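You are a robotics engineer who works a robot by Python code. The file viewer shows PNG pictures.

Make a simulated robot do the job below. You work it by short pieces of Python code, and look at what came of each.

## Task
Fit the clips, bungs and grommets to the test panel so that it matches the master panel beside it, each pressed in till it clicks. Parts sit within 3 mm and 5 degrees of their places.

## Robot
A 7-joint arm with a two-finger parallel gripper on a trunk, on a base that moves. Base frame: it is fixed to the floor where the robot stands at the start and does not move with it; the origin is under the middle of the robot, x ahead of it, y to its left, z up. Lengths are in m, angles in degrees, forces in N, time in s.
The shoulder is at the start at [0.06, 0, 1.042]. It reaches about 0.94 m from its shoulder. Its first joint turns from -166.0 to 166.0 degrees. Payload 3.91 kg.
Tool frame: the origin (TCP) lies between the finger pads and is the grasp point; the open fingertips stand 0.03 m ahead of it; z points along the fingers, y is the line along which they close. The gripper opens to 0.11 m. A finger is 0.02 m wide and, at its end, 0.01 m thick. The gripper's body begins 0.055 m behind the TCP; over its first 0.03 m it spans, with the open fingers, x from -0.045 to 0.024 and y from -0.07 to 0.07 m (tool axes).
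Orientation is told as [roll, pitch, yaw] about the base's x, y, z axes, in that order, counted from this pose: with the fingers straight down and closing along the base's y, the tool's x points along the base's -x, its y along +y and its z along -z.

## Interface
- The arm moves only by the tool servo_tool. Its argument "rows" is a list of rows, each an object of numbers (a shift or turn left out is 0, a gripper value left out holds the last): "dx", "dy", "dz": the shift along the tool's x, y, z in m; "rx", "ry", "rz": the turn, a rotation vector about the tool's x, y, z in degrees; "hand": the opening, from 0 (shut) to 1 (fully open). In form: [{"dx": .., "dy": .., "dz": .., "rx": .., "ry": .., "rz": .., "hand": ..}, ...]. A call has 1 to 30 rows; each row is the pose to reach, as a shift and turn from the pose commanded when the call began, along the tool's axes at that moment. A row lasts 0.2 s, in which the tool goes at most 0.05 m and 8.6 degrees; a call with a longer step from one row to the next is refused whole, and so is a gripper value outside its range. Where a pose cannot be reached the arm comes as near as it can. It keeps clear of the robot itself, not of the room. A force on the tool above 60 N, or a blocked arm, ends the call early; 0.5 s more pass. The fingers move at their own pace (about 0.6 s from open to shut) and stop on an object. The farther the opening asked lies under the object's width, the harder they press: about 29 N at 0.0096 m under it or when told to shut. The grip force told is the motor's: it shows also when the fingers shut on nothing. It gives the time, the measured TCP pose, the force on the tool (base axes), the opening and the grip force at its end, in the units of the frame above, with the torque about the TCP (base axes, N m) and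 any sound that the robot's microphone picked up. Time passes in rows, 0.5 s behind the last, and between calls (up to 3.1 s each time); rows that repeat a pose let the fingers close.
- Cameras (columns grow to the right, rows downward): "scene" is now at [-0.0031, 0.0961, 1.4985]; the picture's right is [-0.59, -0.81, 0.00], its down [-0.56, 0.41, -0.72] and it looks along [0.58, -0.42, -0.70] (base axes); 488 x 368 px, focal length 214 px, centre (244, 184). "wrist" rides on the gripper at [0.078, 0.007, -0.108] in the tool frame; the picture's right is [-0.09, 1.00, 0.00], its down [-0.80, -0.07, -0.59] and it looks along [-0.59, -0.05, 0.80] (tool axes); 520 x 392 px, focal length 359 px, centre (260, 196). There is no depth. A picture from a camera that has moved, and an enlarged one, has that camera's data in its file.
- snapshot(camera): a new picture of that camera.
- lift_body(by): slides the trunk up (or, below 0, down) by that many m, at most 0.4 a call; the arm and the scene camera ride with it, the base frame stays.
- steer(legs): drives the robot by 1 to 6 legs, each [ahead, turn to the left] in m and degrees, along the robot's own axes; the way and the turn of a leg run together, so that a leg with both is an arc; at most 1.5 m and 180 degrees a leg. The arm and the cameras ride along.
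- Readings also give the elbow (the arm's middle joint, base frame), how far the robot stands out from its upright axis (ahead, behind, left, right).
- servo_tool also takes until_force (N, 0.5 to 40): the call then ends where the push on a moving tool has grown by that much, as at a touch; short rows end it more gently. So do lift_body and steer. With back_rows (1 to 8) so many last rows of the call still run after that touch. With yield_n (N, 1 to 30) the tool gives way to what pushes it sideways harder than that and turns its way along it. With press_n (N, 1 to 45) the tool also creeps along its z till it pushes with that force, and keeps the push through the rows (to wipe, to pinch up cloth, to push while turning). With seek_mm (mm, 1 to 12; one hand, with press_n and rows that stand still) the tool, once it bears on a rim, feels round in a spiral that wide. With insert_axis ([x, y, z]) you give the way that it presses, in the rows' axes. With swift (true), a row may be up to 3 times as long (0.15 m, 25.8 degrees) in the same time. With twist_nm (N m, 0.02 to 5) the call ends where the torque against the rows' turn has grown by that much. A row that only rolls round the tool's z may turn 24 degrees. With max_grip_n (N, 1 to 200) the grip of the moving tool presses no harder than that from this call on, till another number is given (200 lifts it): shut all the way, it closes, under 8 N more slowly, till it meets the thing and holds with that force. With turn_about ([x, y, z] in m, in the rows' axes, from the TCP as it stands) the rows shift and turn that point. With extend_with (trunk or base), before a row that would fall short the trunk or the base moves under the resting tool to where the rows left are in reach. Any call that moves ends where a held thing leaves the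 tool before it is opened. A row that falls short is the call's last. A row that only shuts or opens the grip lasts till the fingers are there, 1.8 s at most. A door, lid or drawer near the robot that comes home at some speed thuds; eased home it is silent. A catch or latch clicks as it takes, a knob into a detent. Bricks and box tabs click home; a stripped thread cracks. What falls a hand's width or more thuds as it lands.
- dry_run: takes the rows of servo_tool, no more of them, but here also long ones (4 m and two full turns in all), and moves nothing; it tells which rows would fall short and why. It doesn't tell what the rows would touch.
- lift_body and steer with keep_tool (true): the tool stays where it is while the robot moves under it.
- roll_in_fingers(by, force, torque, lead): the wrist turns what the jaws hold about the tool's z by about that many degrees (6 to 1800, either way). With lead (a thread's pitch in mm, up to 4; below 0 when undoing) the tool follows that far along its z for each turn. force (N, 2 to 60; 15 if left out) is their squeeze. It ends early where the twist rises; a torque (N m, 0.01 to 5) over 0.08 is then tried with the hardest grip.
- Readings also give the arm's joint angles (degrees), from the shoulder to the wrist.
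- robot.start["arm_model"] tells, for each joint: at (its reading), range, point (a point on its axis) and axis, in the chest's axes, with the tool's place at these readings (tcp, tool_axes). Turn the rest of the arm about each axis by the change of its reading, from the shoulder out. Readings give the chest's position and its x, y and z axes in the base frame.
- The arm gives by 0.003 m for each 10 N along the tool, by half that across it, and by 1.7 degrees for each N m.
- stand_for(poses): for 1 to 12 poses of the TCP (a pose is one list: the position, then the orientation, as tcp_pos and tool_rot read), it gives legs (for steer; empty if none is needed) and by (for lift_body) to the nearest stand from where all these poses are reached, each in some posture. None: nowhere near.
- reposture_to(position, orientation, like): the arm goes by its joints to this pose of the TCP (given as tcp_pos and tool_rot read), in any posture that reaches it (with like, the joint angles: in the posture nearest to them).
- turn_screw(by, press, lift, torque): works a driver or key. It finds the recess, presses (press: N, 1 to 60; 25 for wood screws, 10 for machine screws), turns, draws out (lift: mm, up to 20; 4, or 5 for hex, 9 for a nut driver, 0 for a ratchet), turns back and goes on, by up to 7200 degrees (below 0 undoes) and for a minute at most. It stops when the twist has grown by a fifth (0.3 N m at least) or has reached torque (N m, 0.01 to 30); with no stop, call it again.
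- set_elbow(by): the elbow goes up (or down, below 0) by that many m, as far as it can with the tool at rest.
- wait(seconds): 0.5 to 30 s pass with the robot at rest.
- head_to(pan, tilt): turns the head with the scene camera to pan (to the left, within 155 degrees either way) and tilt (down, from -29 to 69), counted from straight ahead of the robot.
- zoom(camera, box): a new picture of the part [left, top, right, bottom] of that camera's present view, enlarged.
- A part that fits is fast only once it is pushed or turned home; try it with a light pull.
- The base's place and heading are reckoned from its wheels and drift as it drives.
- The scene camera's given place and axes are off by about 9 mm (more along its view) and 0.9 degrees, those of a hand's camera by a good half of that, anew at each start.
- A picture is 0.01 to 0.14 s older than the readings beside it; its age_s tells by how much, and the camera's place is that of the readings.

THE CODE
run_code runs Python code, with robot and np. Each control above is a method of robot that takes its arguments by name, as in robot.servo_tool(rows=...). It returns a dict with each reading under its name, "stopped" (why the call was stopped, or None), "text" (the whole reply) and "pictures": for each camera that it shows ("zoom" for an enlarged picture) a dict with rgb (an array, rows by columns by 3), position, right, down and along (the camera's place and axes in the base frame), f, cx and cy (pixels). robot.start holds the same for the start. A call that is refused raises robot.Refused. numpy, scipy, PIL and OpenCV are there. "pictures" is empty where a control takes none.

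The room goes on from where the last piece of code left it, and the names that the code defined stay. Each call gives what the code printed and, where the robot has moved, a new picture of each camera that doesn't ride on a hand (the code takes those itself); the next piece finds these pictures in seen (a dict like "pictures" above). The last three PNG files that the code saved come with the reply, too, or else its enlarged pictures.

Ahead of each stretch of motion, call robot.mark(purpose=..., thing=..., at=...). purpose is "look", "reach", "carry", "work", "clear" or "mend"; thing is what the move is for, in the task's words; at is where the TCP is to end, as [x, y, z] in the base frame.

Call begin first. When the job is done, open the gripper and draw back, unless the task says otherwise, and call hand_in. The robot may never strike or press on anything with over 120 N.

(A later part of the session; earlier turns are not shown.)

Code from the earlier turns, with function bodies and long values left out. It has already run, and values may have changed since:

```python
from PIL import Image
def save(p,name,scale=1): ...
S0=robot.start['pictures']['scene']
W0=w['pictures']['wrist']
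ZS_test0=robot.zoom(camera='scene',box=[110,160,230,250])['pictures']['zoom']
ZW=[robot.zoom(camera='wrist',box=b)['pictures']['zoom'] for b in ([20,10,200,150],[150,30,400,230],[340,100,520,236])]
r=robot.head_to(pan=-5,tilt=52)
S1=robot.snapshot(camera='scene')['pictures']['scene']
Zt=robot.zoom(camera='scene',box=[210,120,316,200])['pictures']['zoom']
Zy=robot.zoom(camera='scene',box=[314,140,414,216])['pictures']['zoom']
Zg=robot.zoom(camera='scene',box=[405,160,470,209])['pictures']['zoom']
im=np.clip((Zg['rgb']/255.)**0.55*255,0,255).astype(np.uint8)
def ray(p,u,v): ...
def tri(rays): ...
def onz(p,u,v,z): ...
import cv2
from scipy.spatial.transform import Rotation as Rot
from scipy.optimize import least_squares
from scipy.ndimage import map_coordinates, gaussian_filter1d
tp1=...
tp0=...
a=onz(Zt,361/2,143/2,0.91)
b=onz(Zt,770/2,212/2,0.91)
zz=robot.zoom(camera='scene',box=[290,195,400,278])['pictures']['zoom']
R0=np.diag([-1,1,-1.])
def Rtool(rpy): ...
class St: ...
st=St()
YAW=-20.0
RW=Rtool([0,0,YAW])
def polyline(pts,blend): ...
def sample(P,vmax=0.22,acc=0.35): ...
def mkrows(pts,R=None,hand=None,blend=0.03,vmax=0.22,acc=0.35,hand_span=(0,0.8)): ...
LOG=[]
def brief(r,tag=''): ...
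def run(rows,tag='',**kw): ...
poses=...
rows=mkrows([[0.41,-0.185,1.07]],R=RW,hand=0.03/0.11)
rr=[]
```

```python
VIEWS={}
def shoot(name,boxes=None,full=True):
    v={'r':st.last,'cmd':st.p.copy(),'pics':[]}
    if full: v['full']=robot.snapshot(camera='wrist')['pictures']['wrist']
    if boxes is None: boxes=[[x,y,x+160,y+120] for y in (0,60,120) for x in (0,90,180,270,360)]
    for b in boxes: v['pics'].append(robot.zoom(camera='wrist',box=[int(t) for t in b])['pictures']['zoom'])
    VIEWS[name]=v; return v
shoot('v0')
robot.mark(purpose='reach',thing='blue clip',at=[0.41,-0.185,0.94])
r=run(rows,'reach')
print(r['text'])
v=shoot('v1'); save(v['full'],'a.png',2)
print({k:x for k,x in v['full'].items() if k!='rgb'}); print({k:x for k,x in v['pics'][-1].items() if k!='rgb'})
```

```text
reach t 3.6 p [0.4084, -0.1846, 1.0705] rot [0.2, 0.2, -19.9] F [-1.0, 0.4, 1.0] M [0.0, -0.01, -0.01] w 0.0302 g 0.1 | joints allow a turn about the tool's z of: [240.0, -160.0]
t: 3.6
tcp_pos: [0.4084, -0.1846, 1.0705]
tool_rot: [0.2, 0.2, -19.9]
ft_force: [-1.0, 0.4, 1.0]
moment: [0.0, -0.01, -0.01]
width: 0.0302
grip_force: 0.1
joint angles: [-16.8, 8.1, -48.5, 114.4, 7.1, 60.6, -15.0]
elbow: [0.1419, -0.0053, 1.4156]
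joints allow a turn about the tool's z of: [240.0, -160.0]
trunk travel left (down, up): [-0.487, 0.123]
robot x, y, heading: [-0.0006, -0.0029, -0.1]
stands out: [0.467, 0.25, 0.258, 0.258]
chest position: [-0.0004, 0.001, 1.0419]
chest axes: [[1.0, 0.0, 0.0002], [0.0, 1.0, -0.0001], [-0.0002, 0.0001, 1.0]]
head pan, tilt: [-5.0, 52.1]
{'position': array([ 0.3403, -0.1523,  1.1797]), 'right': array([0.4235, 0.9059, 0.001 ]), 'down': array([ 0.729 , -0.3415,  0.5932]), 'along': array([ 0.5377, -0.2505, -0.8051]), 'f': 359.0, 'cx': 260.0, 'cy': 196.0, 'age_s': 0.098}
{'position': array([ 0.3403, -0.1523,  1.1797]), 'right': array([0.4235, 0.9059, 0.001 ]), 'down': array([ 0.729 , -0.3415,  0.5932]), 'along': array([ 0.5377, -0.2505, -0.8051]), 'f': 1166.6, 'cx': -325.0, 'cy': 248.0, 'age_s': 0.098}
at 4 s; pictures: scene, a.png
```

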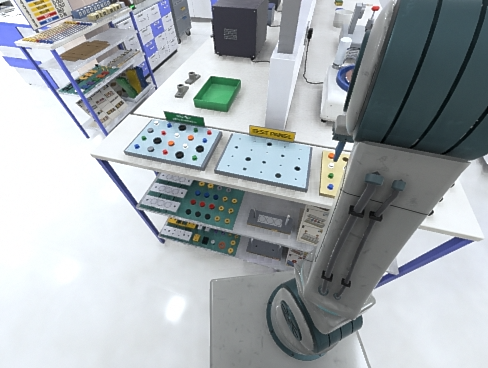

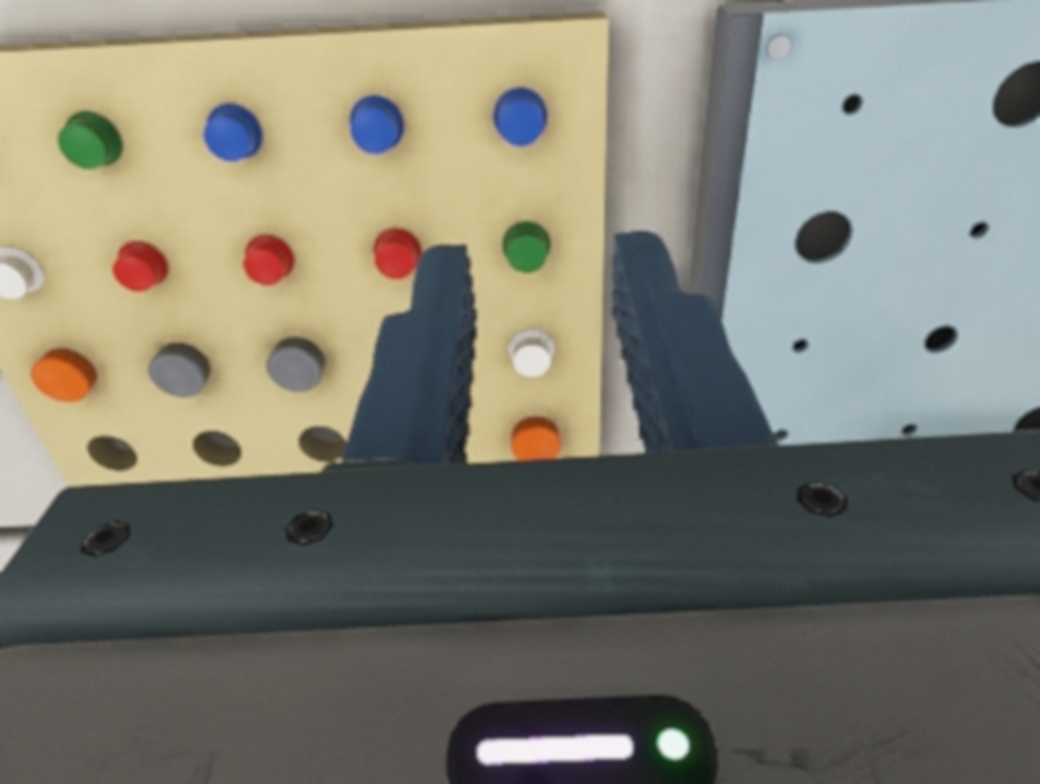

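```python
TRAY=[['orange','e','e','e','e'],['white','white','grey','grey','orange'],['green','red','red','red','white'],['blue','blue','blue','green','green']]
MASTER=[['white','blue','grommet','green','red'],['grey','red','white','orange','blue'],['green','grommet','orange','white','grommet'],['blue','grey','red','grommet','green']]
def kind(c): return {'orange':'bung','grey':'bung','grommet':'grommet','e':'e'}.get(c,'clip')
# name: (value, prior sd)
PRI=dict(tx=(0.445,.05),ty=(-0.31,.05),tz=(0.905,.05),tyaw=(-21,5),tpr=(0.052,.01),tpc=(0.052,.01),
 px=(0.565,.05),py=(0.012,.05),pz=(0.915,.05),pyaw=(-20,5),ppr=(0.05,.01),ppc=(0.06,.01),
 rs=(.0035,.002),rm=(.007,.002),rl=(.011,.002),re=(.011,.003),
 cr=(.0075,.002),ch=(.012,.004),cf=(.01,.002),cfh=(.0015,.0005),br=(.012,.002),bh=(.01,.004),gr=(.017,.003),gh=(.011,.003),gz=(.91,.03),
 wf=(0,.005),wk=(0,.01),sf=(0,.005),sk=(0,.01))
for k in range(3):
    PRI['wt%d'%k]=(0,.004);PRI['wr%d'%k]=(0,.008);PRI['st%d'%k]=(0,.008);PRI['sr%d'%k]=(0,.012)
for k,g in enumerate([(0.2852,-0.4533),(0.3271,-0.5148),(0.3771,-0.5937),(0.3963,-0.5325)]):
    PRI['gx%d'%k]=(g[0],.05);PRI['gy%d'%k]=(g[1],.05)
PAR={k:v[0] for k,v in PRI.items()}
def addview(name,sp=0.0004,sr=0.001):
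    for k in range(3):
        PRI[name+'t%d'%k]=(0,sp);PRI[name+'r%d'%k]=(0,sr)
        PAR.setdefault(name+'t%d'%k,0.);PAR.setdefault(name+'r%d'%k,0.)
def grid(P,g,i,j):
    a=np.radians(P[g+'yaw']); f=np.array([np.cos(a),np.sin(a),0]); l=np.array([-np.sin(a),np.cos(a),0])
    return np.array([P[g+'x'],P[g+'y'],P[g+'z']])+f*(1.5-i)*P[g+'pr']+l*(2-j)*P[g+'pc']
def campose(P,p,view):
    c='s' if view[0]=='s' else 'w'
    Rc=np.stack([p['right'],p['down'],p['along']],1)
    U,_,Vt=np.linalg.svd(Rc);Rc=U@Vt
    t=np.array([P[c+'t%d'%k]+P.get(view+'t%d'%k,0) for k in range(3)]); rv=np.array([P[c+'r%d'%k]+P.get(view+'r%d'%k,0) for k in range(3)])
    return np.array(p['position'])+Rc@t,Rc@cv2.Rodrigues(rv.astype(float))[0],1+P[c+'f'],P[c+'k']
def norm(p,uv): return (np.atleast_2d(uv)-[p['cx'],p['cy']])/p['f']
def raysn(cp,n):
    o,Rc,fs,k=cp; n=n/fs; n=n*(1+k*(n**2).sum(1))[:,None]
    return o,np.c_[n,np.ones(len(n))]@Rc.T
def proj(cp,p,X):
    o,Rc,fs,k=cp; q=(np.atleast_2d(X)-o)@Rc; n0=q[:,:2]/q[:,2:]; n=n0
    for _ in range(4): n=n0/(1+k*np.minimum((n**2).sum(1),3))[:,None]
    return n*fs*p['f']+[p['cx'],p['cy']]
def shape(P,kd):
    if kd=='clip': return [(P['cr'],0,P['ch']),(P['cf'],0,P['cfh'])]
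    if kd=='bung': return [(P['br'],0,P['bh'])]
    if kd=='grommet': return [(P['gr'],0,P['gh'])]
    return [(P['re'],0,0)]
def feat(P,ft):
    if ft[0]=='p': return grid(P,'p',*ft[1:]),[(P[{'clip':'rs','bung':'rm','grommet':'rl'}[kind(MASTER[ft[1]][ft[2]])]],0,0)]
    if ft[0]=='t': return grid(P,'t',*ft[1:]),shape(P,kind(TRAY[ft[1]][ft[2]]))
    if ft[0]=='g': return np.array([P['gx%d'%ft[1]],P['gy%d'%ft[1]],P['gz']-P['gh']]),shape(P,'grommet')
def sdist(o,D,X,cyl):
    best=None
    for r_,z0,z1 in cyl:
        a=o[:2]+D[:,:2]*((X[2]+z0-o[2])/D[:,2:])-X[:2]; b=o[:2]+D[:,:2]*((X[2]+z1-o[2])/D[:,2:])-X[:2]
        e=b-a; t=np.clip(-(a*e).sum(1)/((e*e).sum(1)+1e-14),0,1)
        d=np.linalg.norm(a+e*t[:,None],axis=1)-r_
        best=d if best is None else np.minimum(best,d)
    return best
def solve(resfun,keys=None,loss='linear',P0=None):
    P0=PAR if P0 is None else P0
    keys=list(PRI) if keys is None else keys
    mu=np.array([PRI[k][0] for k in keys]);sd=np.array([PRI[k][1] for k in keys])
    def f(x):
        P=dict(P0);P.update(zip(keys,mu+x*sd)); return np.r_[resfun(P),x]
    s=least_squares(f,(np.array([P0[k] for k in keys])-mu)/sd,diff_step=None,max_nfev=25,x_scale='jac')
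    P=dict(P0);P.update(zip(keys,mu+s.x*sd))
    C=np.linalg.inv(s.jac.T@s.jac); return P,dict(zip(keys,np.sqrt(np.diag(C))*sd)),s
for n in ('v0','v1','s1'): addview(n)
F1=VIEWS['v1']['full']
pts=[]
for (i,j),uv in {(3,4):(402,143),(3,3):(487,168),(3,2):(567,192),(3,1):(644,215),(3,0):(718,238),(2,4):(387,220),(2,0):(685,302),(1,4):(372,287),(1,2):(520,325),(1,0):(656,361),(0,0):(630,413),(0,4):(361,343),(0,1):(566,393)}.items(): pts.append(('v0',W0,('t',i,j),np.array(uv)/2))
pts.append(('v0',W0,('p',0,4),np.array((799,400))/2));pts.append(('v0',W0,('p',1,2),np.array((1023,331))/2))
for (i,j),uv in {(3,0):(521,116),(3,1):(376,124),(3,2):(233,132),(3,3):(90,140),(2,0):(526,246),(2,2):(268,260),(2,3):(140,266),(1,0):(531,353),(1,2):(296,364),(1,4):(63,375),(0,4):(112,453),(0,3):(217,448)}.items(): pts.append(('v1',F1,('t',i,j),np.array(uv)/2))
for (i,j),uv in {(3,4):(852,104),(2,4):(823,237),(2,3):(979,229),(1,4):(800,345),(1,3):(940,338),(0,3):(909,430)}.items(): pts.append(('v1',F1,('p',i,j),np.array(uv)/2))
for i in range(4):
    for j in range(5): pts.append(('s1',Zt,('p',i,j),tp1[i,j]))
for (i,j),uv in {(0,0):(174,154),(0,1):(310,188),(0,4):(748,266),(1,2):(466,301),(1,4):(775,358),(3,0):(162,454),(3,2):(483,519),(3,4):(819,587)}.items(): pts.append(('s1',Zy,('t',i,j),np.array(uv)/2))
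def res0(P):
    out=[]
    for vw,p,ft,uv in pts:
        X,c=feat(P,ft); X=X+[0,0,c[0][2]*(0.3 if len(c)>1 else 0.5)]
        out.append((proj(campose(P,p,vw),p,X)[0]-uv)/0.6)
    return np.concatenate(out)
PAR,SD,s=solve(res0)
def show(keys=None): print(', '.join('%s %.4f(%.4f)'%(k,PAR[k],SD.get(k,0)) for k in (keys or PAR)))
show(); print(np.std(res0(PAR)),np.abs(res0(PAR)).max())
```

```text
tx 0.4492(0.0027), ty -0.3089(0.0024), tz 0.8978(0.0042), tyaw -22.0003(0.2858), tpr 0.0526(0.0003), tpc 0.0528(0.0003), px 0.5577(0.0032), py 0.0116(0.0032), pz 0.9192(0.0041), pyaw -20.5581(0.3020), ppr 0.0486(0.0003), ppc 0.0584(0.0004), rs 0.0035(0.0020), rm 0.0070(0.0020), rl 0.0110(0.0020), re 0.0110(0.0030), cr 0.0075(0.0020), ch 0.0143(0.0020), cf 0.0100(0.0020), cfh 0.0015(0.0005), br 0.0120(0.0020), bh 0.0089(0.0008), gr 0.0170(0.0030), gh 0.0110(0.0030), gz 0.9100(0.0300), wf 0.0479(0.0044), wk -0.1128(0.0053), sf 0.0088(0.0046), sk 0.0263(0.0054), wt0 0.0048(0.0029), wr0 -0.0438(0.0036), st0 0.0016(0.0046), sr0 0.0194(0.0039), wt1 -0.0151(0.0033), wr1 -0.0015(0.0032), st1 0.0159(0.0042), sr1 0.0032(0.0038), wt2 -0.0188(0.0034), wr2 0.0152(0.0043), st2 0.0185(0.0051), sr2 0.0124(0.0043), gx0 0.2852(0.0500), gy0 -0.4533(0.0500), gx1 0.3271(0.0500), gy1 -0.5148(0.0500), gx2 0.3771(0.0500), gy2 -0.5937(0.0500), gx3 0.3963(0.0500), gy3 -0.5325(0.0500), v0t0 -0.0006(0.0004), v0r0 -0.0009(0.0010), v0t1 -0.0006(0.0004), v0r1 -0.0091(0.0010), v0t2 0.0004(0.0004), v0r2 0.0224(0.0009), v1t0 0.0007(0.0004), v1r0 0.0002(0.0010), v1t1 0.0005(0.0004), v1r1 0.0091(0.0010), v1t2 -0.0006(0.0004), v1r2 -0.0222(0.0009), s1t0 0.0000(0.0004), s1r0 0.0001(0.0010), s1t1 0.0000(0.0004), s1r1 0.0000(0.0010), s1t2 0.0000(0.0004), s1r2 0.0001(0.0010)
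7.846660061392884 59.60045591623299
at 4 s; pictures: none, as the robot has not moved
```

```python
allpts=list(pts)
pts=[q for q in allpts if not (q[0]=='v0' and q[2][0]=='p')]
PAR={k:v[0] for k,v in PRI.items()}
PAR,SD,s=solve(res0); show()
pts=allpts
for q,e in zip(pts,res0(PAR).reshape(-1,2)*0.6): print(q[0],q[2],e.round(2))
```

```text
tx 0.4397(0.0026), ty -0.3096(0.0025), tz 0.9116(0.0043), tyaw -21.7573(0.2891), tpr 0.0501(0.0003), tpc 0.0520(0.0003), px 0.5665(0.0032), py 0.0065(0.0032), pz 0.9187(0.0042), pyaw -21.6581(0.3070), ppr 0.0504(0.0004), ppc 0.0603(0.0004), rs 0.0035(0.0020), rm 0.0070(0.0020), rl 0.0110(0.0020), re 0.0110(0.0030), cr 0.0075(0.0020), ch 0.0123(0.0019), cf 0.0100(0.0020), cfh 0.0015(0.0005), br 0.0120(0.0020), bh 0.0095(0.0008), gr 0.0170(0.0030), gh 0.0110(0.0030), gz 0.9100(0.0300), wf 0.0014(0.0044), wk -0.0002(0.0062), sf -0.0002(0.0047), sk -0.0010(0.0054), wt0 -0.0045(0.0029), wr0 -0.0020(0.0039), st0 -0.0029(0.0047), sr0 0.0025(0.0040), wt1 0.0020(0.0032), wr1 0.0128(0.0033), st1 -0.0018(0.0043), sr1 0.0099(0.0038), wt2 0.0011(0.0034), wr2 -0.0012(0.0044), st2 0.0033(0.0053), sr2 0.0218(0.0045), gx0 0.2852(0.0500), gy0 -0.4533(0.0500), gx1 0.3271(0.0500), gy1 -0.5148(0.0500), gx2 0.3771(0.0500), gy2 -0.5937(0.0500), gx3 0.3963(0.0500), gy3 -0.5325(0.0500), v0t0 0.0001(0.0004), v0r0 -0.0006(0.0010), v0t1 0.0002(0.0004), v0r1 0.0001(0.0010), v0t2 -0.0001(0.0004), v0r2 0.0002(0.0010), v1t0 -0.0001(0.0004), v1r0 0.0006(0.0010), v1t1 -0.0002(0.0004), v1r1 0.0001(0.0010), v1t2 0.0001(0.0004), v1r2 -0.0002(0.0009), s1t0 -0.0000(0.0004), s1r0 0.0000(0.0010), s1t1 -0.0000(0.0004), s1r1 0.0001(0.0010), s1t2 0.0000(0.0004), s1r2 0.0002(0.0010)
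v0 ('t', 3, 4) [ 0.31 -0.08]
v0 ('t', 3, 3) [-0.11  0.06]
v0 ('t', 3, 2) [0.16 0.15]
v0 ('t', 3, 1) [0.22 0.23]
v0 ('t', 3, 0) [ 0.2  -0.17]
v0 ('t', 2, 4) [-0.24 -0.46]
v0 ('t', 2, 0) [0.22 0.26]
v0 ('t', 1, 4) [0.03 0.08]
v0 ('t', 1, 2) [-0.19  0.29]
v0 ('t', 1, 0) [ 0.03 -0.33]
v0 ('t', 0, 0) [-0.05  0.05]
v0 ('t', 0, 4) [-0.24  0.23]
v0 ('t', 0, 1) [-0.26  0.34]
v0 ('p', 0, 4) [-16.87  24.6 ]
v0 ('p', 1, 2) [-44.72  52.4 ]
v1 ('t', 3, 0) [-0.17  0.41]
v1 ('t', 3, 1) [-0.14  0.27]
v1 ('t', 3, 2) [-0.52  0.1 ]
v1 ('t', 3, 3) [-0.31 -0.1 ]
v1 ('t', 2, 0) [0.36 0.25]
v1 ('t', 2, 2) [-0.1  -0.32]
v1 ('t', 2, 3) [-0.12 -0.15]
v1 ('t', 1, 0) [ 0.32 -0.62]
v1 ('t', 1, 2) [0.16 0.04]
v1 ('t', 1, 4) [ 0.54 -0.05]
v1 ('t', 0, 4) [ 0.18 -0.15]
v1 ('t', 0, 3) [0.09 0.03]
v1 ('p', 3, 4) [-0.09 -0.43]
v1 ('p', 2, 4) [0.01 0.1 ]
v1 ('p', 2, 3) [-0.09  0.11]
v1 ('p', 1, 4) [-0.12  0.23]
v1 ('p', 1, 3) [0.21 0.36]
v1 ('p', 0, 3) [-0.11 -0.53]
s1 ('p', 0, 0) [ 0.06 -0.22]
s1 ('p', 0, 1) [0.13 0.13]
s1 ('p', 0, 2) [-0.19 -0.24]
s1 ('p', 0, 3) [0.17 0.19]
s1 ('p', 0, 4) [-0.25 -0.08]
s1 ('p', 1, 0) [0.08 0.26]
s1 ('p', 1, 1) [-0.11  0.01]
s1 ('p', 1, 2) [-0.07  0.07]
s1 ('p', 1, 3) [ 0.26 -0.04]
s1 ('p', 1, 4) [-0.05  0.2 ]
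s1 ('p', 2, 0) [-0.12  0.08]
s1 ('p', 2, 1) [0.08 0.33]
s1 ('p', 2, 2) [ 0.14 -0.07]
s1 ('p', 2, 3) [ 0.12 -0.1 ]
s1 ('p', 2, 4) [ 0.11 -0.24]
s1 ('p', 3, 0) [-0.2   0.05]
s1 ('p', 3, 1) [ 0.07 -0.07]
s1 ('p', 3, 2) [-0.17 -0.3 ]
s1 ('p', 3, 3) [ 0.16 -0.12]
s1 ('p', 3, 4) [-0.33 -0.  ]
s1 ('t', 0, 0) [0.05 0.04]
s1 ('t', 0, 1) [-0.04 -0.04]
s1 ('t', 0, 4) [0.15 0.18]
s1 ('t', 1, 2) [-0.01 -0.18]
s1 ('t', 1, 4) [ 0.12 -0.  ]
s1 ('t', 3, 0) [0.32 0.19]
s1 ('t', 3, 2) [-0.32 -0.  ]
s1 ('t', 3, 4) [-0.13 -0.01]
at 4 s; pictures: none, as the robot has not moved
```

```python
def outline(P,cp,p,ft,n=48,XC=None):
    X,cyl=feat(P,ft) if XC is None else XC
    c=proj(cp,p,X+[0,0,(cyl[0][1]+cyl[0][2])/2])[0]
    a=np.linspace(0,2*np.pi,n,endpoint=False); dirs=np.c_[np.cos(a),np.sin(a)]
    lo=np.zeros(n);hi=np.full(n,0.04/np.linalg.norm(X-cp[0])*p['f'])
    for _ in range(18):
        m=(lo+hi)/2; o,D=raysn(cp,norm(p,c+dirs*m[:,None])); ins=sdist(o,D,X,cyl)<0
        lo=np.where(ins,m,lo);hi=np.where(ins,hi,m)
    return c,dirs,lo
def bgok(col,ft):
    R_,G_,B_=col
    if ft[0]=='t': return R_>120 and G_>110 and R_-B_>25 and R_-G_<40
    if ft[0]=='p': return B_>130 and B_-R_>10 and R_>100
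    return min(col)>90 and max(col)-min(col)<30
def edges(P,view,p,ft,win=6,n=48,XC=None):
    cp=campose(P,p,view); X=(feat(P,ft) if XC is None else XC)[0]
    if (X-cp[0])@cp[1][:,2]<0.03: return np.zeros((0,2))
    c,dirs,rad=outline(P,cp,p,ft,n,XC); H,Wd=p['rgb'].shape[:2]
    if not(0<c[0]<Wd and 0<c[1]<H): return np.zeros((0,2))
    im=p['rgb'].astype(np.float32); out=[]
    for d,r_ in zip(dirs,rad):
        s=np.arange(max(0.5,r_-win-2),r_+win+4,0.25); q=c+s[:,None]*d
        if q.min()<2 or q[:,0].max()>Wd-2 or q[:,1].max()>H-2: continue
        pr=np.stack([map_coordinates(im[:,:,k],[q[:,1]-0.5,q[:,0]-0.5],order=1) for k in range(3)],1)
        g=np.linalg.norm(gaussian_filter1d(pr,3,axis=0,order=1,mode='nearest'),axis=1)
        g2=np.where(np.abs(s-r_)<=win,g,0); k=int(np.argmax(g2))
        if k<1 or k>len(s)-13 or g[k]<1.5 or g[k]<g[k-1] or g[k]<g[k+1]: continue
        if not bgok(pr[k+12],ft): continue
        ins=pr[max(k-12,0)]
        if ins[2]-ins[0]>14 and ins[2]<115 and ins[1]-ins[0]>8 and ins[2]-ins[1]<32 and ins[2]>ins[1] and ft[0]!='p': continue  # a finger
        off=0.5*(g[k-1]-g[k+1])/(g[k-1]-2*g[k]+g[k+1]-1e-9)
        out.append(c+d*(s[k]+off*0.25))
    return np.array(out).reshape(-1,2)
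OBS={}
GONE=set(); FILLED=set()
def allfeats(): return [f for f in [('t',i,j) for i in range(4) for j in range(5)]+[('g',k) for k in range(4)] if f not in GONE]+[('p',i,j) for i in range(4) for j in range(5) if ('p',i,j) not in FILLED]
def collect(view,win=6,minfrac=0.8,fts=None):
    V=VIEWS[view]; V.setdefault('fts',allfeats())
    for ft in (fts or V['fts']):
        best=None
        for p in V['pics']:
            e=edges(PAR,view,p,ft,win)
            if best is None or (len(e),p['f'])>(len(best[1]),best[0]['f']): best=(p,e)
        if len(best[1])>=48*minfrac: OBS[(view,ft)]=best
        else: OBS.pop((view,ft),None)
def resE(P,sel=None,raw=False):
    out=[];cps={}
    for (vw,ft),(p,e) in OBS.items():
        if sel and not sel(vw,ft): continue
        if vw not in cps: cps[vw]=campose(P,p,vw)
        cp=cps[vw]; X,cyl=feat(P,ft); o,D=raysn(cp,norm(p,e)); d=sdist(o,D,X,cyl)
        if raw: out.append(((vw,ft),d)); continue
        sig=np.hypot(np.linalg.norm(X-o)*0.0012,0.0002); d=d/sig
        out.append(np.sign(d)*np.sqrt(2*0.25*(np.sqrt(1+d*d/0.25)-1)+1e-18))
    return out if raw else np.concatenate(out)
VIEWS['s1']={'pics':[Zt,Zy,Zg]}
PRI['wk']=(0,0.001);PRI['sk']=(0,0.001);PRI['wf']=(0,0.003);PRI['sf']=(0,0.003)
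import time;t0=time.time()
for k,(u,v_) in enumerate([(262,78),(184,160),(95,246),(196,265)]):
    o,D=raysn(campose(PAR,W0,'v0'),norm(W0,[u/2,v_/2])); X=o+D[0]*(0.912-o[2])/D[0,2]; PAR['gx%d'%k],PAR['gy%d'%k]=X[:2]
PAR['gz']=0.917
for win in (7,4):
    for vw in ('v0','v1','s1'): collect(vw,win)
    for k in range(4): OBS.pop(('s1',('g',k)),None)
    PAR,SD,s=solve(resE); print(len(OBS),time.time()-t0)
show()
for k,d in resE(PAR,raw=True): print(k,len(d),'%.2f %.2f'%(d.mean()*1e3,d.std()*1e3),end=' | ')
def toolcam(P,view):
    V=VIEWS[view]; cp=campose({k:x for k,x in P.items() if not k.startswith(view+'t') and not k.startswith(view+'r')},V['pics'][0],view); return cp,np.array(V['r']['tcp_pos']),Rtool(V['r']['tool_rot'])
def drawfingers(view,p,scale=2):
    cp,tp,tR=toolcam(PAR,view); w_=VIEWS[view]['r']['width']/2
    im=cv2.resize(np.clip((p['rgb']/255.)**0.6*255,0,255).astype(np.uint8),None,fx=scale,fy=scale,interpolation=cv2.INTER_CUBIC)
    for sg in (-1,1):
        L=np.array([[.01,sg*w_,-.02],[.01,sg*w_,.03],[.01,sg*(w_+.01),.03],[.01,sg*w_,.03],[-.01,sg*w_,.03],[-.01,sg*w_,-.02]])
        cv2.polylines(im,[np.round((proj(cp,p,tp+L@tR.T)*scale-0.5)*16).astype(np.int32)],False,(255,0,0),1,cv2.LINE_AA,4)
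    return im
zf=robot.zoom(camera='wrist',box=[190,95,350,215])['pictures']['zoom']
Image.fromarray(drawfingers('v1',zf)).save('a.png')
Image.fromarray(drawfingers('v0',VIEWS['v0']['pics'][6])).save('b.png')
Image.fromarray(drawfingers('v0',VIEWS['v0']['pics'][9])).save('c.png')
```

```text
82 8.929234504699707
84 14.036895036697388
tx 0.4416(0.0021), ty -0.3117(0.0020), tz 0.9122(0.0038), tyaw -21.5522(0.2544), tpr 0.0499(0.0002), tpc 0.0519(0.0002), px 0.5661(0.0029), py 0.0036(0.0025), pz 0.9202(0.0038), pyaw -21.5494(0.2568), ppr 0.0498(0.0002), ppc 0.0598(0.0002), rs 0.0035(0.0000), rm 0.0070(0.0001), rl 0.0110(0.0001), re 0.0117(0.0001), cr 0.0079(0.0001), ch 0.0105(0.0001), cf 0.0098(0.0000), cfh 0.0013(0.0002), br 0.0118(0.0001), bh 0.0090(0.0001), gr 0.0160(0.0009), gh 0.0091(0.0010), gz 0.9058(0.0259), wf -0.0002(0.0022), wk -0.0004(0.0008), sf 0.0007(0.0026), sk 0.0001(0.0009), wt0 -0.0057(0.0025), wr0 0.0015(0.0013), st0 -0.0001(0.0039), sr0 0.0006(0.0016), wt1 0.0051(0.0029), wr1 0.0124(0.0027), st1 -0.0048(0.0036), sr1 0.0108(0.0030), wt2 0.0029(0.0032), wr2 -0.0048(0.0037), st2 0.0071(0.0042), sr2 0.0204(0.0037), gx0 0.2944(0.0057), gy0 -0.4578(0.0093), gx1 0.3377(0.0081), gy1 -0.5202(0.0128), gx2 0.3771(0.0500), gy2 -0.5937(0.0500), gx3 0.3963(0.0500), gy3 -0.5325(0.0500), v0t0 0.0002(0.0004), v0r0 -0.0013(0.0008), v0t1 0.0004(0.0004), v0r1 -0.0011(0.0008), v0t2 -0.0002(0.0004), v0r2 0.0000(0.0007), v1t0 -0.0003(0.0004), v1r0 0.0013(0.0008), v1t1 -0.0003(0.0004), v1r1 0.0013(0.0008), v1t2 0.0002(0.0004), v1r2 -0.0001(0.0007), s1t0 -0.0000(0.0004), s1r0 0.0000(0.0010), s1t1 -0.0000(0.0004), s1r1 0.0001(0.0010), s1t2 0.0000(0.0004), s1r2 0.0001(0.0010)
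('v0', ('t', 0, 0)) 48 -0.12 0.11 | ('v0', ('t', 0, 1)) 48 -0.05 0.08 | ('v0', ('t', 0, 2)) 48 -0.04 0.08 | ('v0', ('t', 0, 3)) 48 -0.03 0.07 | ('v0', ('t', 0, 4)) 48 -0.03 0.07 | ('v0', ('t', 1, 0)) 47 -0.06 0.32 | ('v0', ('t', 1, 1)) 47 -0.06 0.33 | ('v0', ('t', 1, 2)) 48 0.03 0.08 | ('v0', ('t', 1, 3)) 48 0.04 0.08 | ('v0', ('t', 1, 4)) 47 -0.03 0.09 | ('v0', ('t', 2, 0)) 48 -0.04 0.07 | ('v0', ('t', 2, 1)) 48 -0.07 0.07 | ('v0', ('t', 2, 2)) 48 -0.07 0.06 | ('v0', ('t', 2, 3)) 48 -0.06 0.06 | ('v0', ('t', 2, 4)) 48 0.03 0.22 | ('v0', ('t', 3, 0)) 48 -0.06 0.06 | ('v0', ('t', 3, 1)) 48 -0.05 0.05 | ('v0', ('t', 3, 2)) 48 -0.03 0.04 | ('v0', ('t', 3, 3)) 48 -0.00 0.04 | ('v0', ('t', 3, 4)) 48 0.01 0.03 | ('v0', ('g', 0)) 48 0.00 0.04 | ('v0', ('g', 1)) 40 -0.01 0.05 | ('v0', ('p', 1, 4)) 48 -0.15 0.10 | ('v0', ('p', 3, 2)) 48 -0.14 0.07 | ('v1', ('t', 0, 3)) 48 0.05 0.05 | ('v1', ('t', 0, 4)) 48 0.04 0.06 | ('v1', ('t', 1, 0)) 48 0.00 0.22 | ('v1', ('t', 1, 2)) 48 0.03 0.08 | ('v1', ('t', 1, 3)) 48 0.01 0.08 | ('v1', ('t', 1, 4)) 48 -0.02 0.09 | ('v1', ('t', 2, 0)) 48 0.04 0.04 | ('v1', ('t', 2, 1)) 42 0.01 0.04 | ('v1', ('t', 2, 2)) 48 0.00 0.04 | ('v1', ('t', 2, 3)) 48 0.01 0.03 | ('v1', ('t', 3, 0)) 48 0.03 0.03 | ('v1', ('t', 3, 1)) 48 0.02 0.03 | ('v1', ('t', 3, 2)) 48 0.02 0.04 | ('v1', ('t', 3, 3)) 48 0.04 0.04 | ('v1', ('p', 0, 3)) 44 0.03 0.05 | ('v1', ('p', 1, 3)) 48 0.06 0.04 | ('v1', ('p', 1, 4)) 48 0.06 0.03 | ('v1', ('p', 2, 3)) 48 0.08 0.03 | ('v1', ('p', 2, 4)) 48 0.06 0.05 | ('v1', ('p', 3, 4)) 48 0.12 0.02 | ('s1', ('t', 0, 0)) 48 -0.03 0.11 | ('s1', ('t', 0, 1)) 48 0.00 0.10 | ('s1', ('t', 0, 2)) 48 -0.01 0.11 | ('s1', ('t', 0, 3)) 48 -0.00 0.12 | ('s1', ('t', 0, 4)) 48 0.00 0.10 | ('s1', ('t', 1, 1)) 46 -0.30 0.54 | ('s1', ('t', 1, 2)) 48 0.00 0.12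 | ('s1', ('t', 1, 3)) 48 0.02 0.11 | ('s1', ('t', 1, 4)) 48 -0.02 0.12 | ('s1', ('t', 2, 0)) 48 0.01 0.11 | ('s1', ('t', 2, 1)) 48 -0.04 0.11 | ('s1', ('t', 2, 2)) 48 -0.01 0.10 | ('s1', ('t', 2, 3)) 48 0.00 0.10 | ('s1', ('t', 3, 0)) 48 -0.02 0.08 | ('s1', ('t', 3, 1)) 48 -0.01 0.08 | ('s1', ('t', 3, 2)) 48 0.02 0.09 | ('s1', ('t', 3, 3)) 48 0.02 0.10 | ('s1', ('t', 3, 4)) 48 0.00 0.10 | ('s1', ('p', 0, 0)) 48 -0.04 0.12 | ('s1', ('p', 0, 1)) 48 -0.10 0.09 | ('s1', ('p', 0, 2)) 47 -0.37 0.79 | ('s1', ('p', 0, 3)) 48 -0.10 0.09 | ('s1', ('p', 0, 4)) 48 -0.02 0.12 | ('s1', ('p', 1, 0)) 48 -0.12 0.12 | ('s1', ('p', 1, 1)) 48 -0.12 0.10 | ('s1', ('p', 1, 2)) 48 -0.12 0.11 | ('s1', ('p', 1, 3)) 48 -0.08 0.09 | ('s1', ('p', 1, 4)) 48 -0.05 0.09 | ('s1', ('p', 2, 0)) 48 -0.12 0.08 | ('s1', ('p', 2, 1)) 48 -0.06 0.11 | ('s1', ('p', 2, 2)) 48 -0.04 0.11 | ('s1', ('p', 2, 3)) 48 -0.05 0.08 | ('s1', ('p', 2, 4)) 48 -0.06 0.10 | ('s1', ('p', 3, 0)) 48 -0.13 0.08 | ('s1', ('p', 3, 1)) 48 -0.03 0.09 | ('s1', ('p', 3, 2)) 48 -0.08 0.08 | ('s1', ('p', 3, 3)) 48 -0.06 0.12 | ('s1', ('p', 3, 4)) 48 -0.04 0.08 | ('s1', ('t', 1, 0)) 45 -0.27 0.54 | ('s1', ('t', 2, 4)) 47 -0.31 0.58 |
at 4 s; pictures: a.png, b.png, c.png
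```

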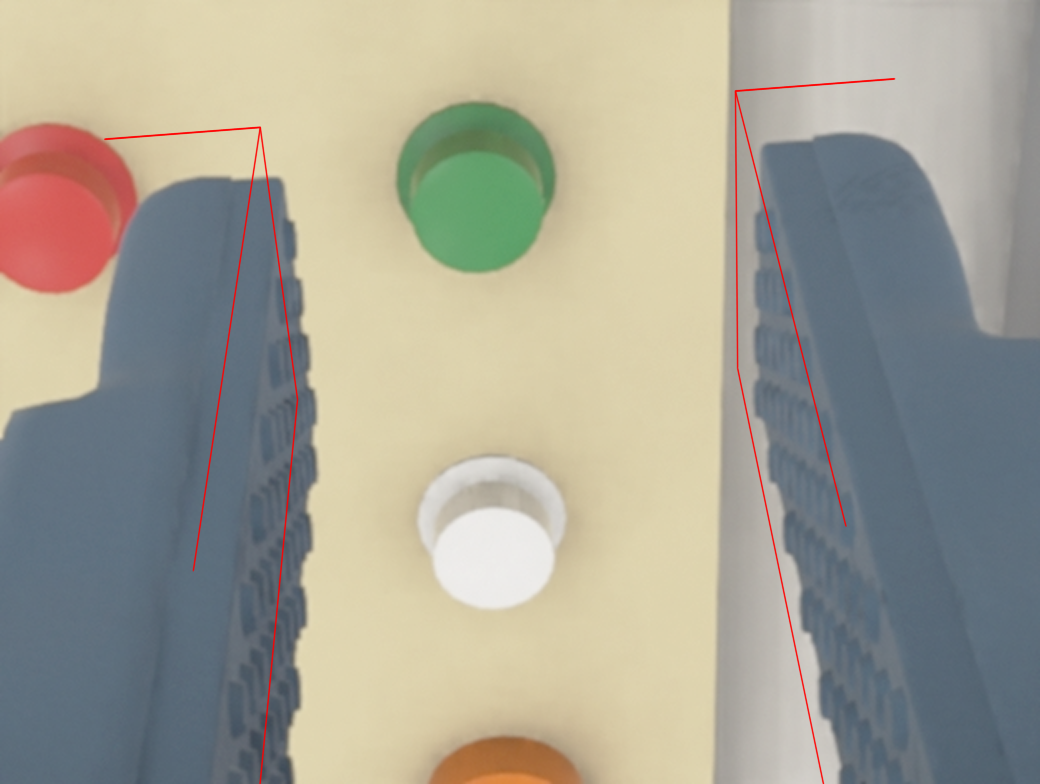

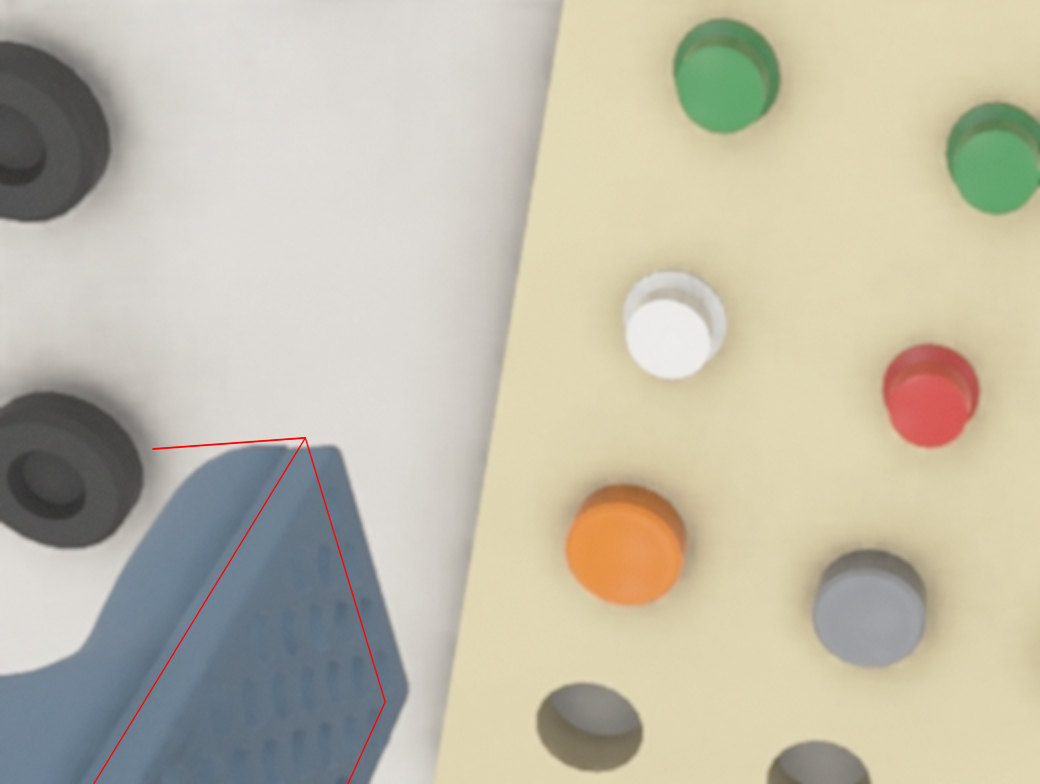

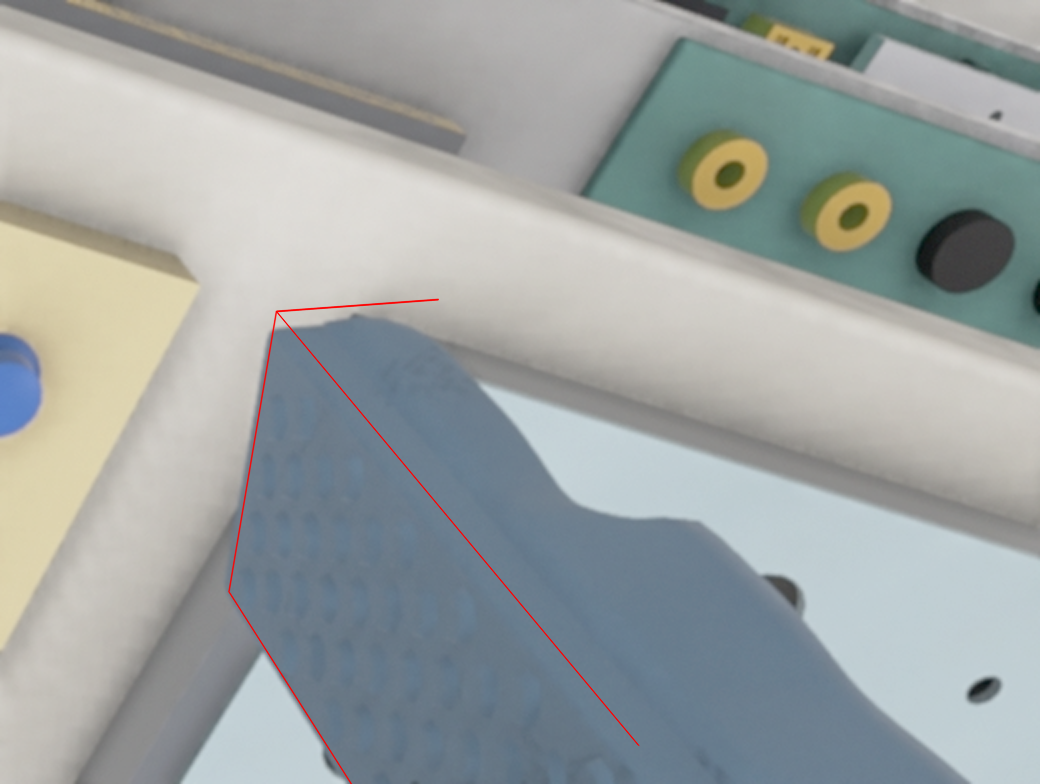

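```python
q=robot.snapshot(camera='wrist'); print(q.keys()); print(q['text']); print({k:x for k,x in q['pictures']['wrist'].items() if k!='rgb'})
AM=robot.start['arm_model']
def fk(r):
    T=np.eye(4)
    for a0,a,pt,ax in zip(AM['at'],r['joint angles'],AM['point'],AM['axis']):
        ax=np.array(ax)/np.linalg.norm(ax); Rj=Rot.from_rotvec(ax*np.radians(a-a0)).as_matrix(); Tj=np.eye(4);Tj[:3,:3]=Rj;Tj[:3,3]=np.array(pt)-Rj@pt; T=T@Tj
    C=np.array(r['chest axes']).T
    return np.array(r['chest position'])+C@(T[:3,:3]@AM['tcp']+T[:3,3]), C@T[:3,:3]@np.array(AM['tool_axes']).T
for vw in ('v0','v1'):
    V=VIEWS[vw]; p=V['full']; tp,tR=fk(V['r']); Rc=np.stack([p['right'],p['down'],p['along']],1)
    print(vw,'fk',tp,Rot.from_matrix(tR@R0).as_euler('xyz',degrees=True),'read',V['r']['tcp_pos'],V['r']['tool_rot'],'cmd',V['cmd'])
    print('  cam in tool (fk)',tR.T@(p['position']-tp),(tR.T@Rc).T.ravel())
    tR=Rtool(V['r']['tool_rot']); print('  cam in tool (read)',tR.T@(p['position']-V['r']['tcp_pos']),(tR.T@Rc).T.ravel())
```

```text
dict_keys(['stopped', 'text', 'taken', 'pictures'])
taken
{'position': array([ 0.3403, -0.1523,  1.1797]), 'right': array([0.4235, 0.9059, 0.001 ]), 'down': array([ 0.729 , -0.3415,  0.5932]), 'along': array([ 0.5377, -0.2505, -0.8051]), 'f': 359.0, 'cx': 260.0, 'cy': 196.0, 'age_s': 0.098}
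v0 fk [ 0.2767 -0.3042  1.2394] [-0.0107 -0.1143  0.0017] read [0.2763, -0.3046, 1.2397] [0.0, 0.0, -0.1] cmd [ 0.2763 -0.3046  1.2397]
  cam in tool (fk) [ 0.0773  0.006  -0.1084] [-0.0872  0.9962 -0.0016 -0.8029 -0.0712 -0.5918 -0.5897 -0.0504  0.8061]
  cam in tool (read) [ 0.0771  0.0063 -0.1079] [-0.0855  0.9964 -0.0016 -0.8018 -0.0697 -0.5934 -0.5914 -0.0495  0.8049]
v1 fk [ 0.4099 -0.1835  1.0695] [  0.1643   0.158  -19.9311] read [0.4084, -0.1846, 1.0705] [0.2, 0.2, -19.9] cmd [ 0.41  -0.185  1.07 ]
  cam in tool (fk) [ 0.0764  0.006  -0.1099] [-0.0893  0.996   0.0016 -0.8001 -0.0708 -0.5956 -0.5931 -0.0545  0.8033]
  cam in tool (read) [ 0.0754  0.0076 -0.1089] [-0.0899  0.996   0.0022 -0.7996 -0.0709 -0.5962 -0.5937 -0.0553  0.8028]
at 4 s; pictures: none, as the robot has not moved
```

```python
MP=np.array([0.0768,0.0066,-0.1087])
MR=np.array([[-0.088,0.9961,0.0],[-0.8011,-0.0707,-0.5943],[-0.592,-0.0524,0.8043]]).T
U,_,Vt=np.linalg.svd(MR);MR=U@Vt
def fuse(name,usecmd=True):
    V=VIEWS[name]; p=V['pics'][0]
    if 'rawcam' not in V: V['rawcam']=(np.array(p['position']),np.stack([p['right'],p['down'],p['along']],1))
    o,Rc=V['rawcam']; fp,fR=fk(V['r'])
    Rm=Rot.from_matrix([Rc@MR.T,fR,Rtool(V['r']['tool_rot'])]).mean().as_matrix()
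    ps=[o-Rm@MP,fp,np.array(V['r']['tcp_pos'])]+([V['cmd']] if usecmd else [])
    V['tp']=np.mean(ps,0);V['tR']=Rm
    for q in V['pics']+([V['full']] if 'full' in V else []):
        q['position']=V['tp']+Rm@MP; q['right'],q['down'],q['along']=(Rm@MR).T
    addview(name,0.0005,0.0012)
VIEWS['v1']['pics'].append(zf)
fuse('v0');fuse('v1')
TOOLPIC=dict(position=MP,right=MR[:,0],down=MR[:,1],along=MR[:,2])
def mount(P): return campose(P,TOOLPIC,'none')
PRI.update(fa=(0.0098,0.0007),fe=(0.0003,0.0006),fz=(0.03,0.0007),fx=(0,0.0003),fy=(0,0.0001))
for k in ('fa','fe','fz','fx','fy'): PAR[k]=PRI[k][0]
FPTS=[(VIEWS['v0']['pics'][6],(339,446),1,-1,0.11),(VIEWS['v0']['pics'][6],(410,688),-1,-1,0.11),(VIEWS['v0']['pics'][9],(269,330),1,1,0.11),(VIEWS['v0']['pics'][9],(227,591),-1,1,0.11),(zf,(283,178),1,-1,0.03),(zf,(761,144),1,1,0.03)]
def resF(P):
    cp=mount(P)
    return np.concatenate([(proj(cp,p,[sx*P['fa']+P['fx'],sy*(w_/2+P['fe'])+P['fy'],P['fz']])[0]-np.array(uv)/2)/1.2 for p,uv,sx,sy,w_ in FPTS])
for k,v_ in dict(tpr=0.05,tpc=0.052,ppr=0.05,ppc=0.06).items(): PRI[k]=(v_,0.0002)
notwhite=lambda vw,ft: not(ft[0]=='t' and TRAY[ft[1]][ft[2]]=='white') and ft[0]!='g' and (vw,ft)!=('s1',('p',0,2))
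def resAll(P): return np.r_[resE(P,notwhite),resF(P)]
PAR,SD,s=solve(resAll); show(); print(resF(PAR)*1.2)
print(grid(PAR,'t',3,0), mount(PAR)[0])
```

```text
tx 0.4393(0.0007), ty -0.3113(0.0005), tz 0.9151(0.0011), tyaw -21.1495(0.0936), tpr 0.0500(0.0001), tpc 0.0520(0.0001), px 0.5620(0.0008), py 0.0058(0.0007), pz 0.9232(0.0011), pyaw -21.1488(0.0978), ppr 0.0500(0.0001), ppc 0.0600(0.0001), rs 0.0035(0.0000), rm 0.0070(0.0001), rl 0.0110(0.0001), re 0.0117(0.0000), cr 0.0079(0.0001), ch 0.0105(0.0001), cf 0.0098(0.0000), cfh 0.0012(0.0002), br 0.0118(0.0000), bh 0.0091(0.0001), gr 0.0170(0.0030), gh 0.0110(0.0030), gz 0.9100(0.0300), wf -0.0001(0.0020), wk -0.0002(0.0008), sf 0.0001(0.0026), sk 0.0000(0.0009), wt0 -0.0072(0.0002), wr0 0.0013(0.0013), st0 0.0019(0.0012), sr0 0.0006(0.0015), wt1 0.0049(0.0005), wr1 0.0163(0.0013), st1 -0.0025(0.0012), sr1 0.0064(0.0017), wt2 -0.0022(0.0008), wr2 -0.0105(0.0012), st2 -0.0004(0.0020), sr2 0.0150(0.0017), gx0 0.2852(0.0500), gy0 -0.4533(0.0500), gx1 0.3271(0.0500), gy1 -0.5148(0.0500), gx2 0.3771(0.0500), gy2 -0.5937(0.0500), gx3 0.3963(0.0500), gy3 -0.5325(0.0500), v0t0 0.0001(0.0004), v0r0 0.0000(0.0010), v0t1 0.0000(0.0004), v0r1 0.0003(0.0009), v0t2 -0.0001(0.0004), v0r2 -0.0002(0.0009), v1t0 -0.0001(0.0004), v1r0 0.0000(0.0010), v1t1 -0.0000(0.0004), v1r1 0.0003(0.0009), v1t2 0.0001(0.0004), v1r2 0.0003(0.0008), s1t0 0.0000(0.0004), s1r0 0.0000(0.0010), s1t1 -0.0000(0.0004), s1r1 0.0000(0.0010), s1t2 -0.0000(0.0004), s1r2 0.0001(0.0010), fa 0.0096(0.0001), fe 0.0008(0.0002), fz 0.0302(0.0007), fx -0.0000(0.0003), fy 0.0000(0.0001)
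[-0.0292 -0.3006 -0.1781  0.9762  0.7089  0.2679 -0.7212 -0.9544  0.2855 -0.3453 -0.2232  0.4116]
[ 0.4068 -0.1872  0.9151] [ 0.0748 -0.0008 -0.1134]
at 4 s; pictures: none, as the robot has not moved
```

```python
YAW=-21.1; RW=Rtool([0,0,YAW])
def truetool(view):
    cp=campose(PAR,VIEWS[view]['pics'][0],view); m=mount(PAR)
    R=cp[1]@m[1].T; return cp[0]-R@m[0],R
def locate(view,quiet=False):
    global PAR
    keys=[view+a+str(k) for a in 'tr' for k in range(3)]
    for win in (12,4):
        collect(view,win,0.6)
        sel=lambda vw,ft: vw==view and notwhite(vw,ft)
        if not any(sel(*k) for k in OBS): print('no features'); break
        PAR,sd,s=solve(lambda P:resE(P,sel),keys)
    tp,tR=truetool(view); V=VIEWS[view]
    if not quiet: print(view,'n',sum(sel(*k) for k in OBS),'rms %.2f'%(1e3*np.sqrt(np.mean(np.concatenate([d for k,d in resE(PAR,sel,True)]+[[0]])**2))),'tcp',tp,'true-cmd',((tp-V['cmd'])*1e3).round(2),'true-fused',((tp-V['tp'])*1e3).round(2),'rot',Rot.from_matrix(tR@R0).as_euler('xyz',degrees=True).round(2))
    return tp,tR
X=grid(PAR,'t',3,0)
robot.mark(purpose='reach',thing='blue clip',at=list(X+[0,0,0.0325]))
r=run(mkrows([X+[0,0,0.055]],R=RW),'hover')
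v=shoot('v2'); fuse('v2'); locate('v2'); save(v['full'],'a.png',2)
PAR,SD,s=solve(resAll); show(['tx','ty','tz','tyaw','px','py','pz','pyaw','cr','ch','cf','cfh','wt0','wt1','wt2','wr0','wr1','wr2','fz']); tp,tR=locate('v2')
print(grid(PAR,'t',3,0),'in tool',tR.T@(grid(PAR,'t',3,0)-tp))
```

```text
hover t 5.2 p [0.4077, -0.188, 0.9695] rot [0.3, 0.2, -20.9] F [0.6, 0.6, -0.8] M [-0.02, 0.04, 0.04] w 0.0302 g 0.1 | joints allow a turn about the tool's z of: [240.0, -160.0]
v2 n 8 rms 0.08 tcp [ 0.407  -0.1873  0.9699] true-cmd [ 0.18 -0.13 -0.24] true-fused [-0.35  0.22  0.03] rot [  0.23   0.23 -20.97]
tx 0.4394(0.0006), ty -0.3113(0.0004), tz 0.9151(0.0010), tyaw -21.1398(0.0890), px 0.5621(0.0007), py 0.0057(0.0006), pz 0.9231(0.0010), pyaw -21.1322(0.0934), cr 0.0079(0.0000), ch 0.0105(0.0001), cf 0.0099(0.0000), cfh 0.0012(0.0002), wt0 -0.0072(0.0002), wt1 0.0049(0.0005), wt2 -0.0023(0.0008), wr0 0.0015(0.0012), wr1 0.0162(0.0012), wr2 -0.0104(0.0012), fz 0.0302(0.0007)
v2 n 8 rms 0.06 tcp [ 0.4072 -0.1874  0.9698] true-cmd [ 0.33 -0.24 -0.31] true-fused [-0.19  0.11 -0.04] rot [  0.22   0.22 -20.96]
[ 0.407  -0.1873  0.9151] in tool [ 0.     -0.0002  0.0547]
at 5 s; pictures: scene, a.png
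```

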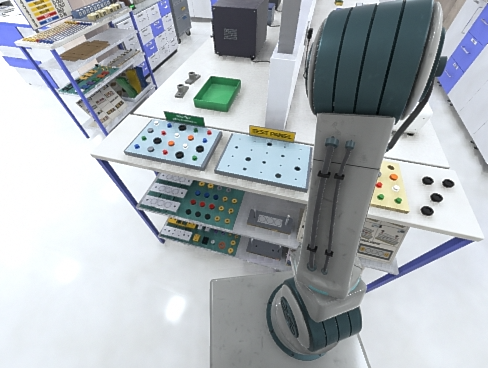

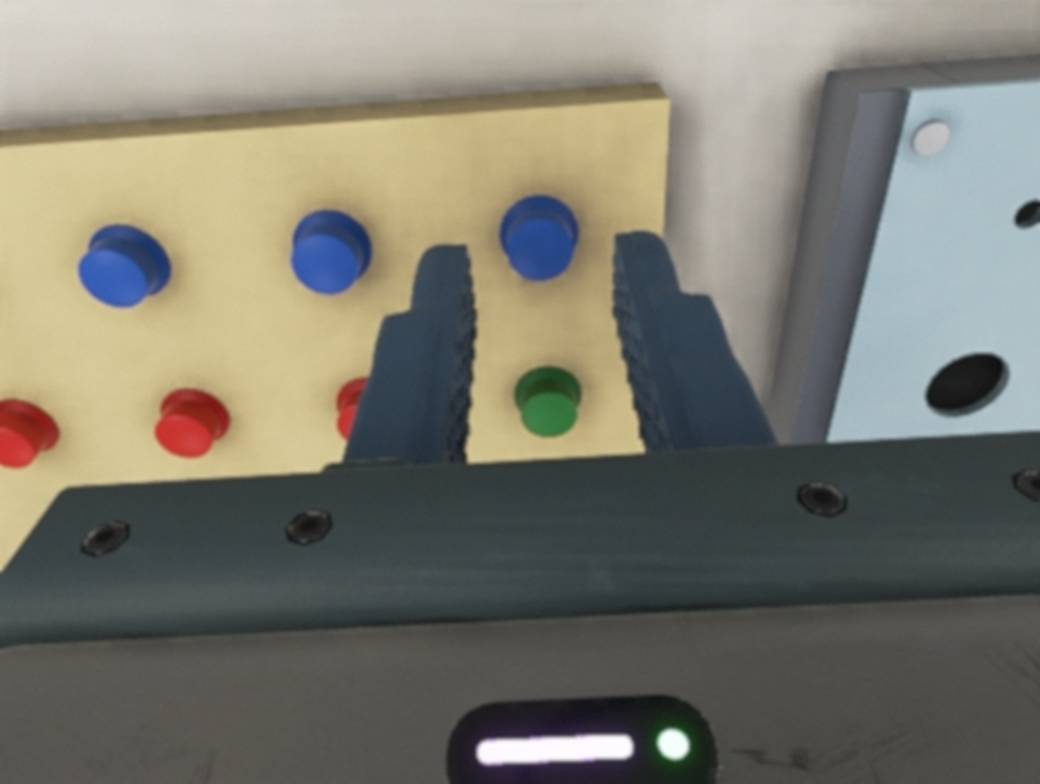

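```python
Zg2=robot.zoom(camera='scene',box=[390,165,466,222])['pictures']['zoom']
VIEWS['s2']={'pics':[Zg2,robot.zoom(camera='scene',box=[210,120,316,200])['pictures']['zoom'],robot.zoom(camera='scene',box=[360,155,436,212])['pictures']['zoom']],'fts':allfeats()}; addview('s2',0.001,0.002)
X=grid(PAR,'t',3,0)
rows=mkrows([X+[0,0,0.0332]],acc=0.15)
rows+= [dict(rows[-1],hand=0.0)]*2
r=run(rows,'grasp')
v=shoot('v3'); zf3=robot.zoom(camera='wrist',box=[220,105,320,180])['pictures']['zoom']; save(zf3,'a.png',2); save(Zg2,'b.png',2)
GONE.add(('t',3,0)); fuse('v3'); tp,tR=locate('v3'); print('seat in tool',tR.T@(X-tp))
```

```text
grasp t 7.0 p [0.4057, -0.1879, 0.9489] rot [0.2, 0.2, -20.9] F [-1.3, 0.0, -0.5] M [-0.03, -0.01, 0.02] w 0.0146 g 29.0 | mean force: [0.28, 0.13, 0.25] ; joints allow a turn about the tool's z of: [240.0, -220.0]
v3 n 2 rms 0.04 tcp [ 0.4068 -0.1876  0.9483] true-cmd [-0.2  -0.26  0.01] true-fused [ 0.02 -0.19 -0.19] rot [  0.14   0.15 -20.97]
seat in tool [-0.0002  0.0002  0.0332]
at 7 s; pictures: scene, a.png, b.png
```

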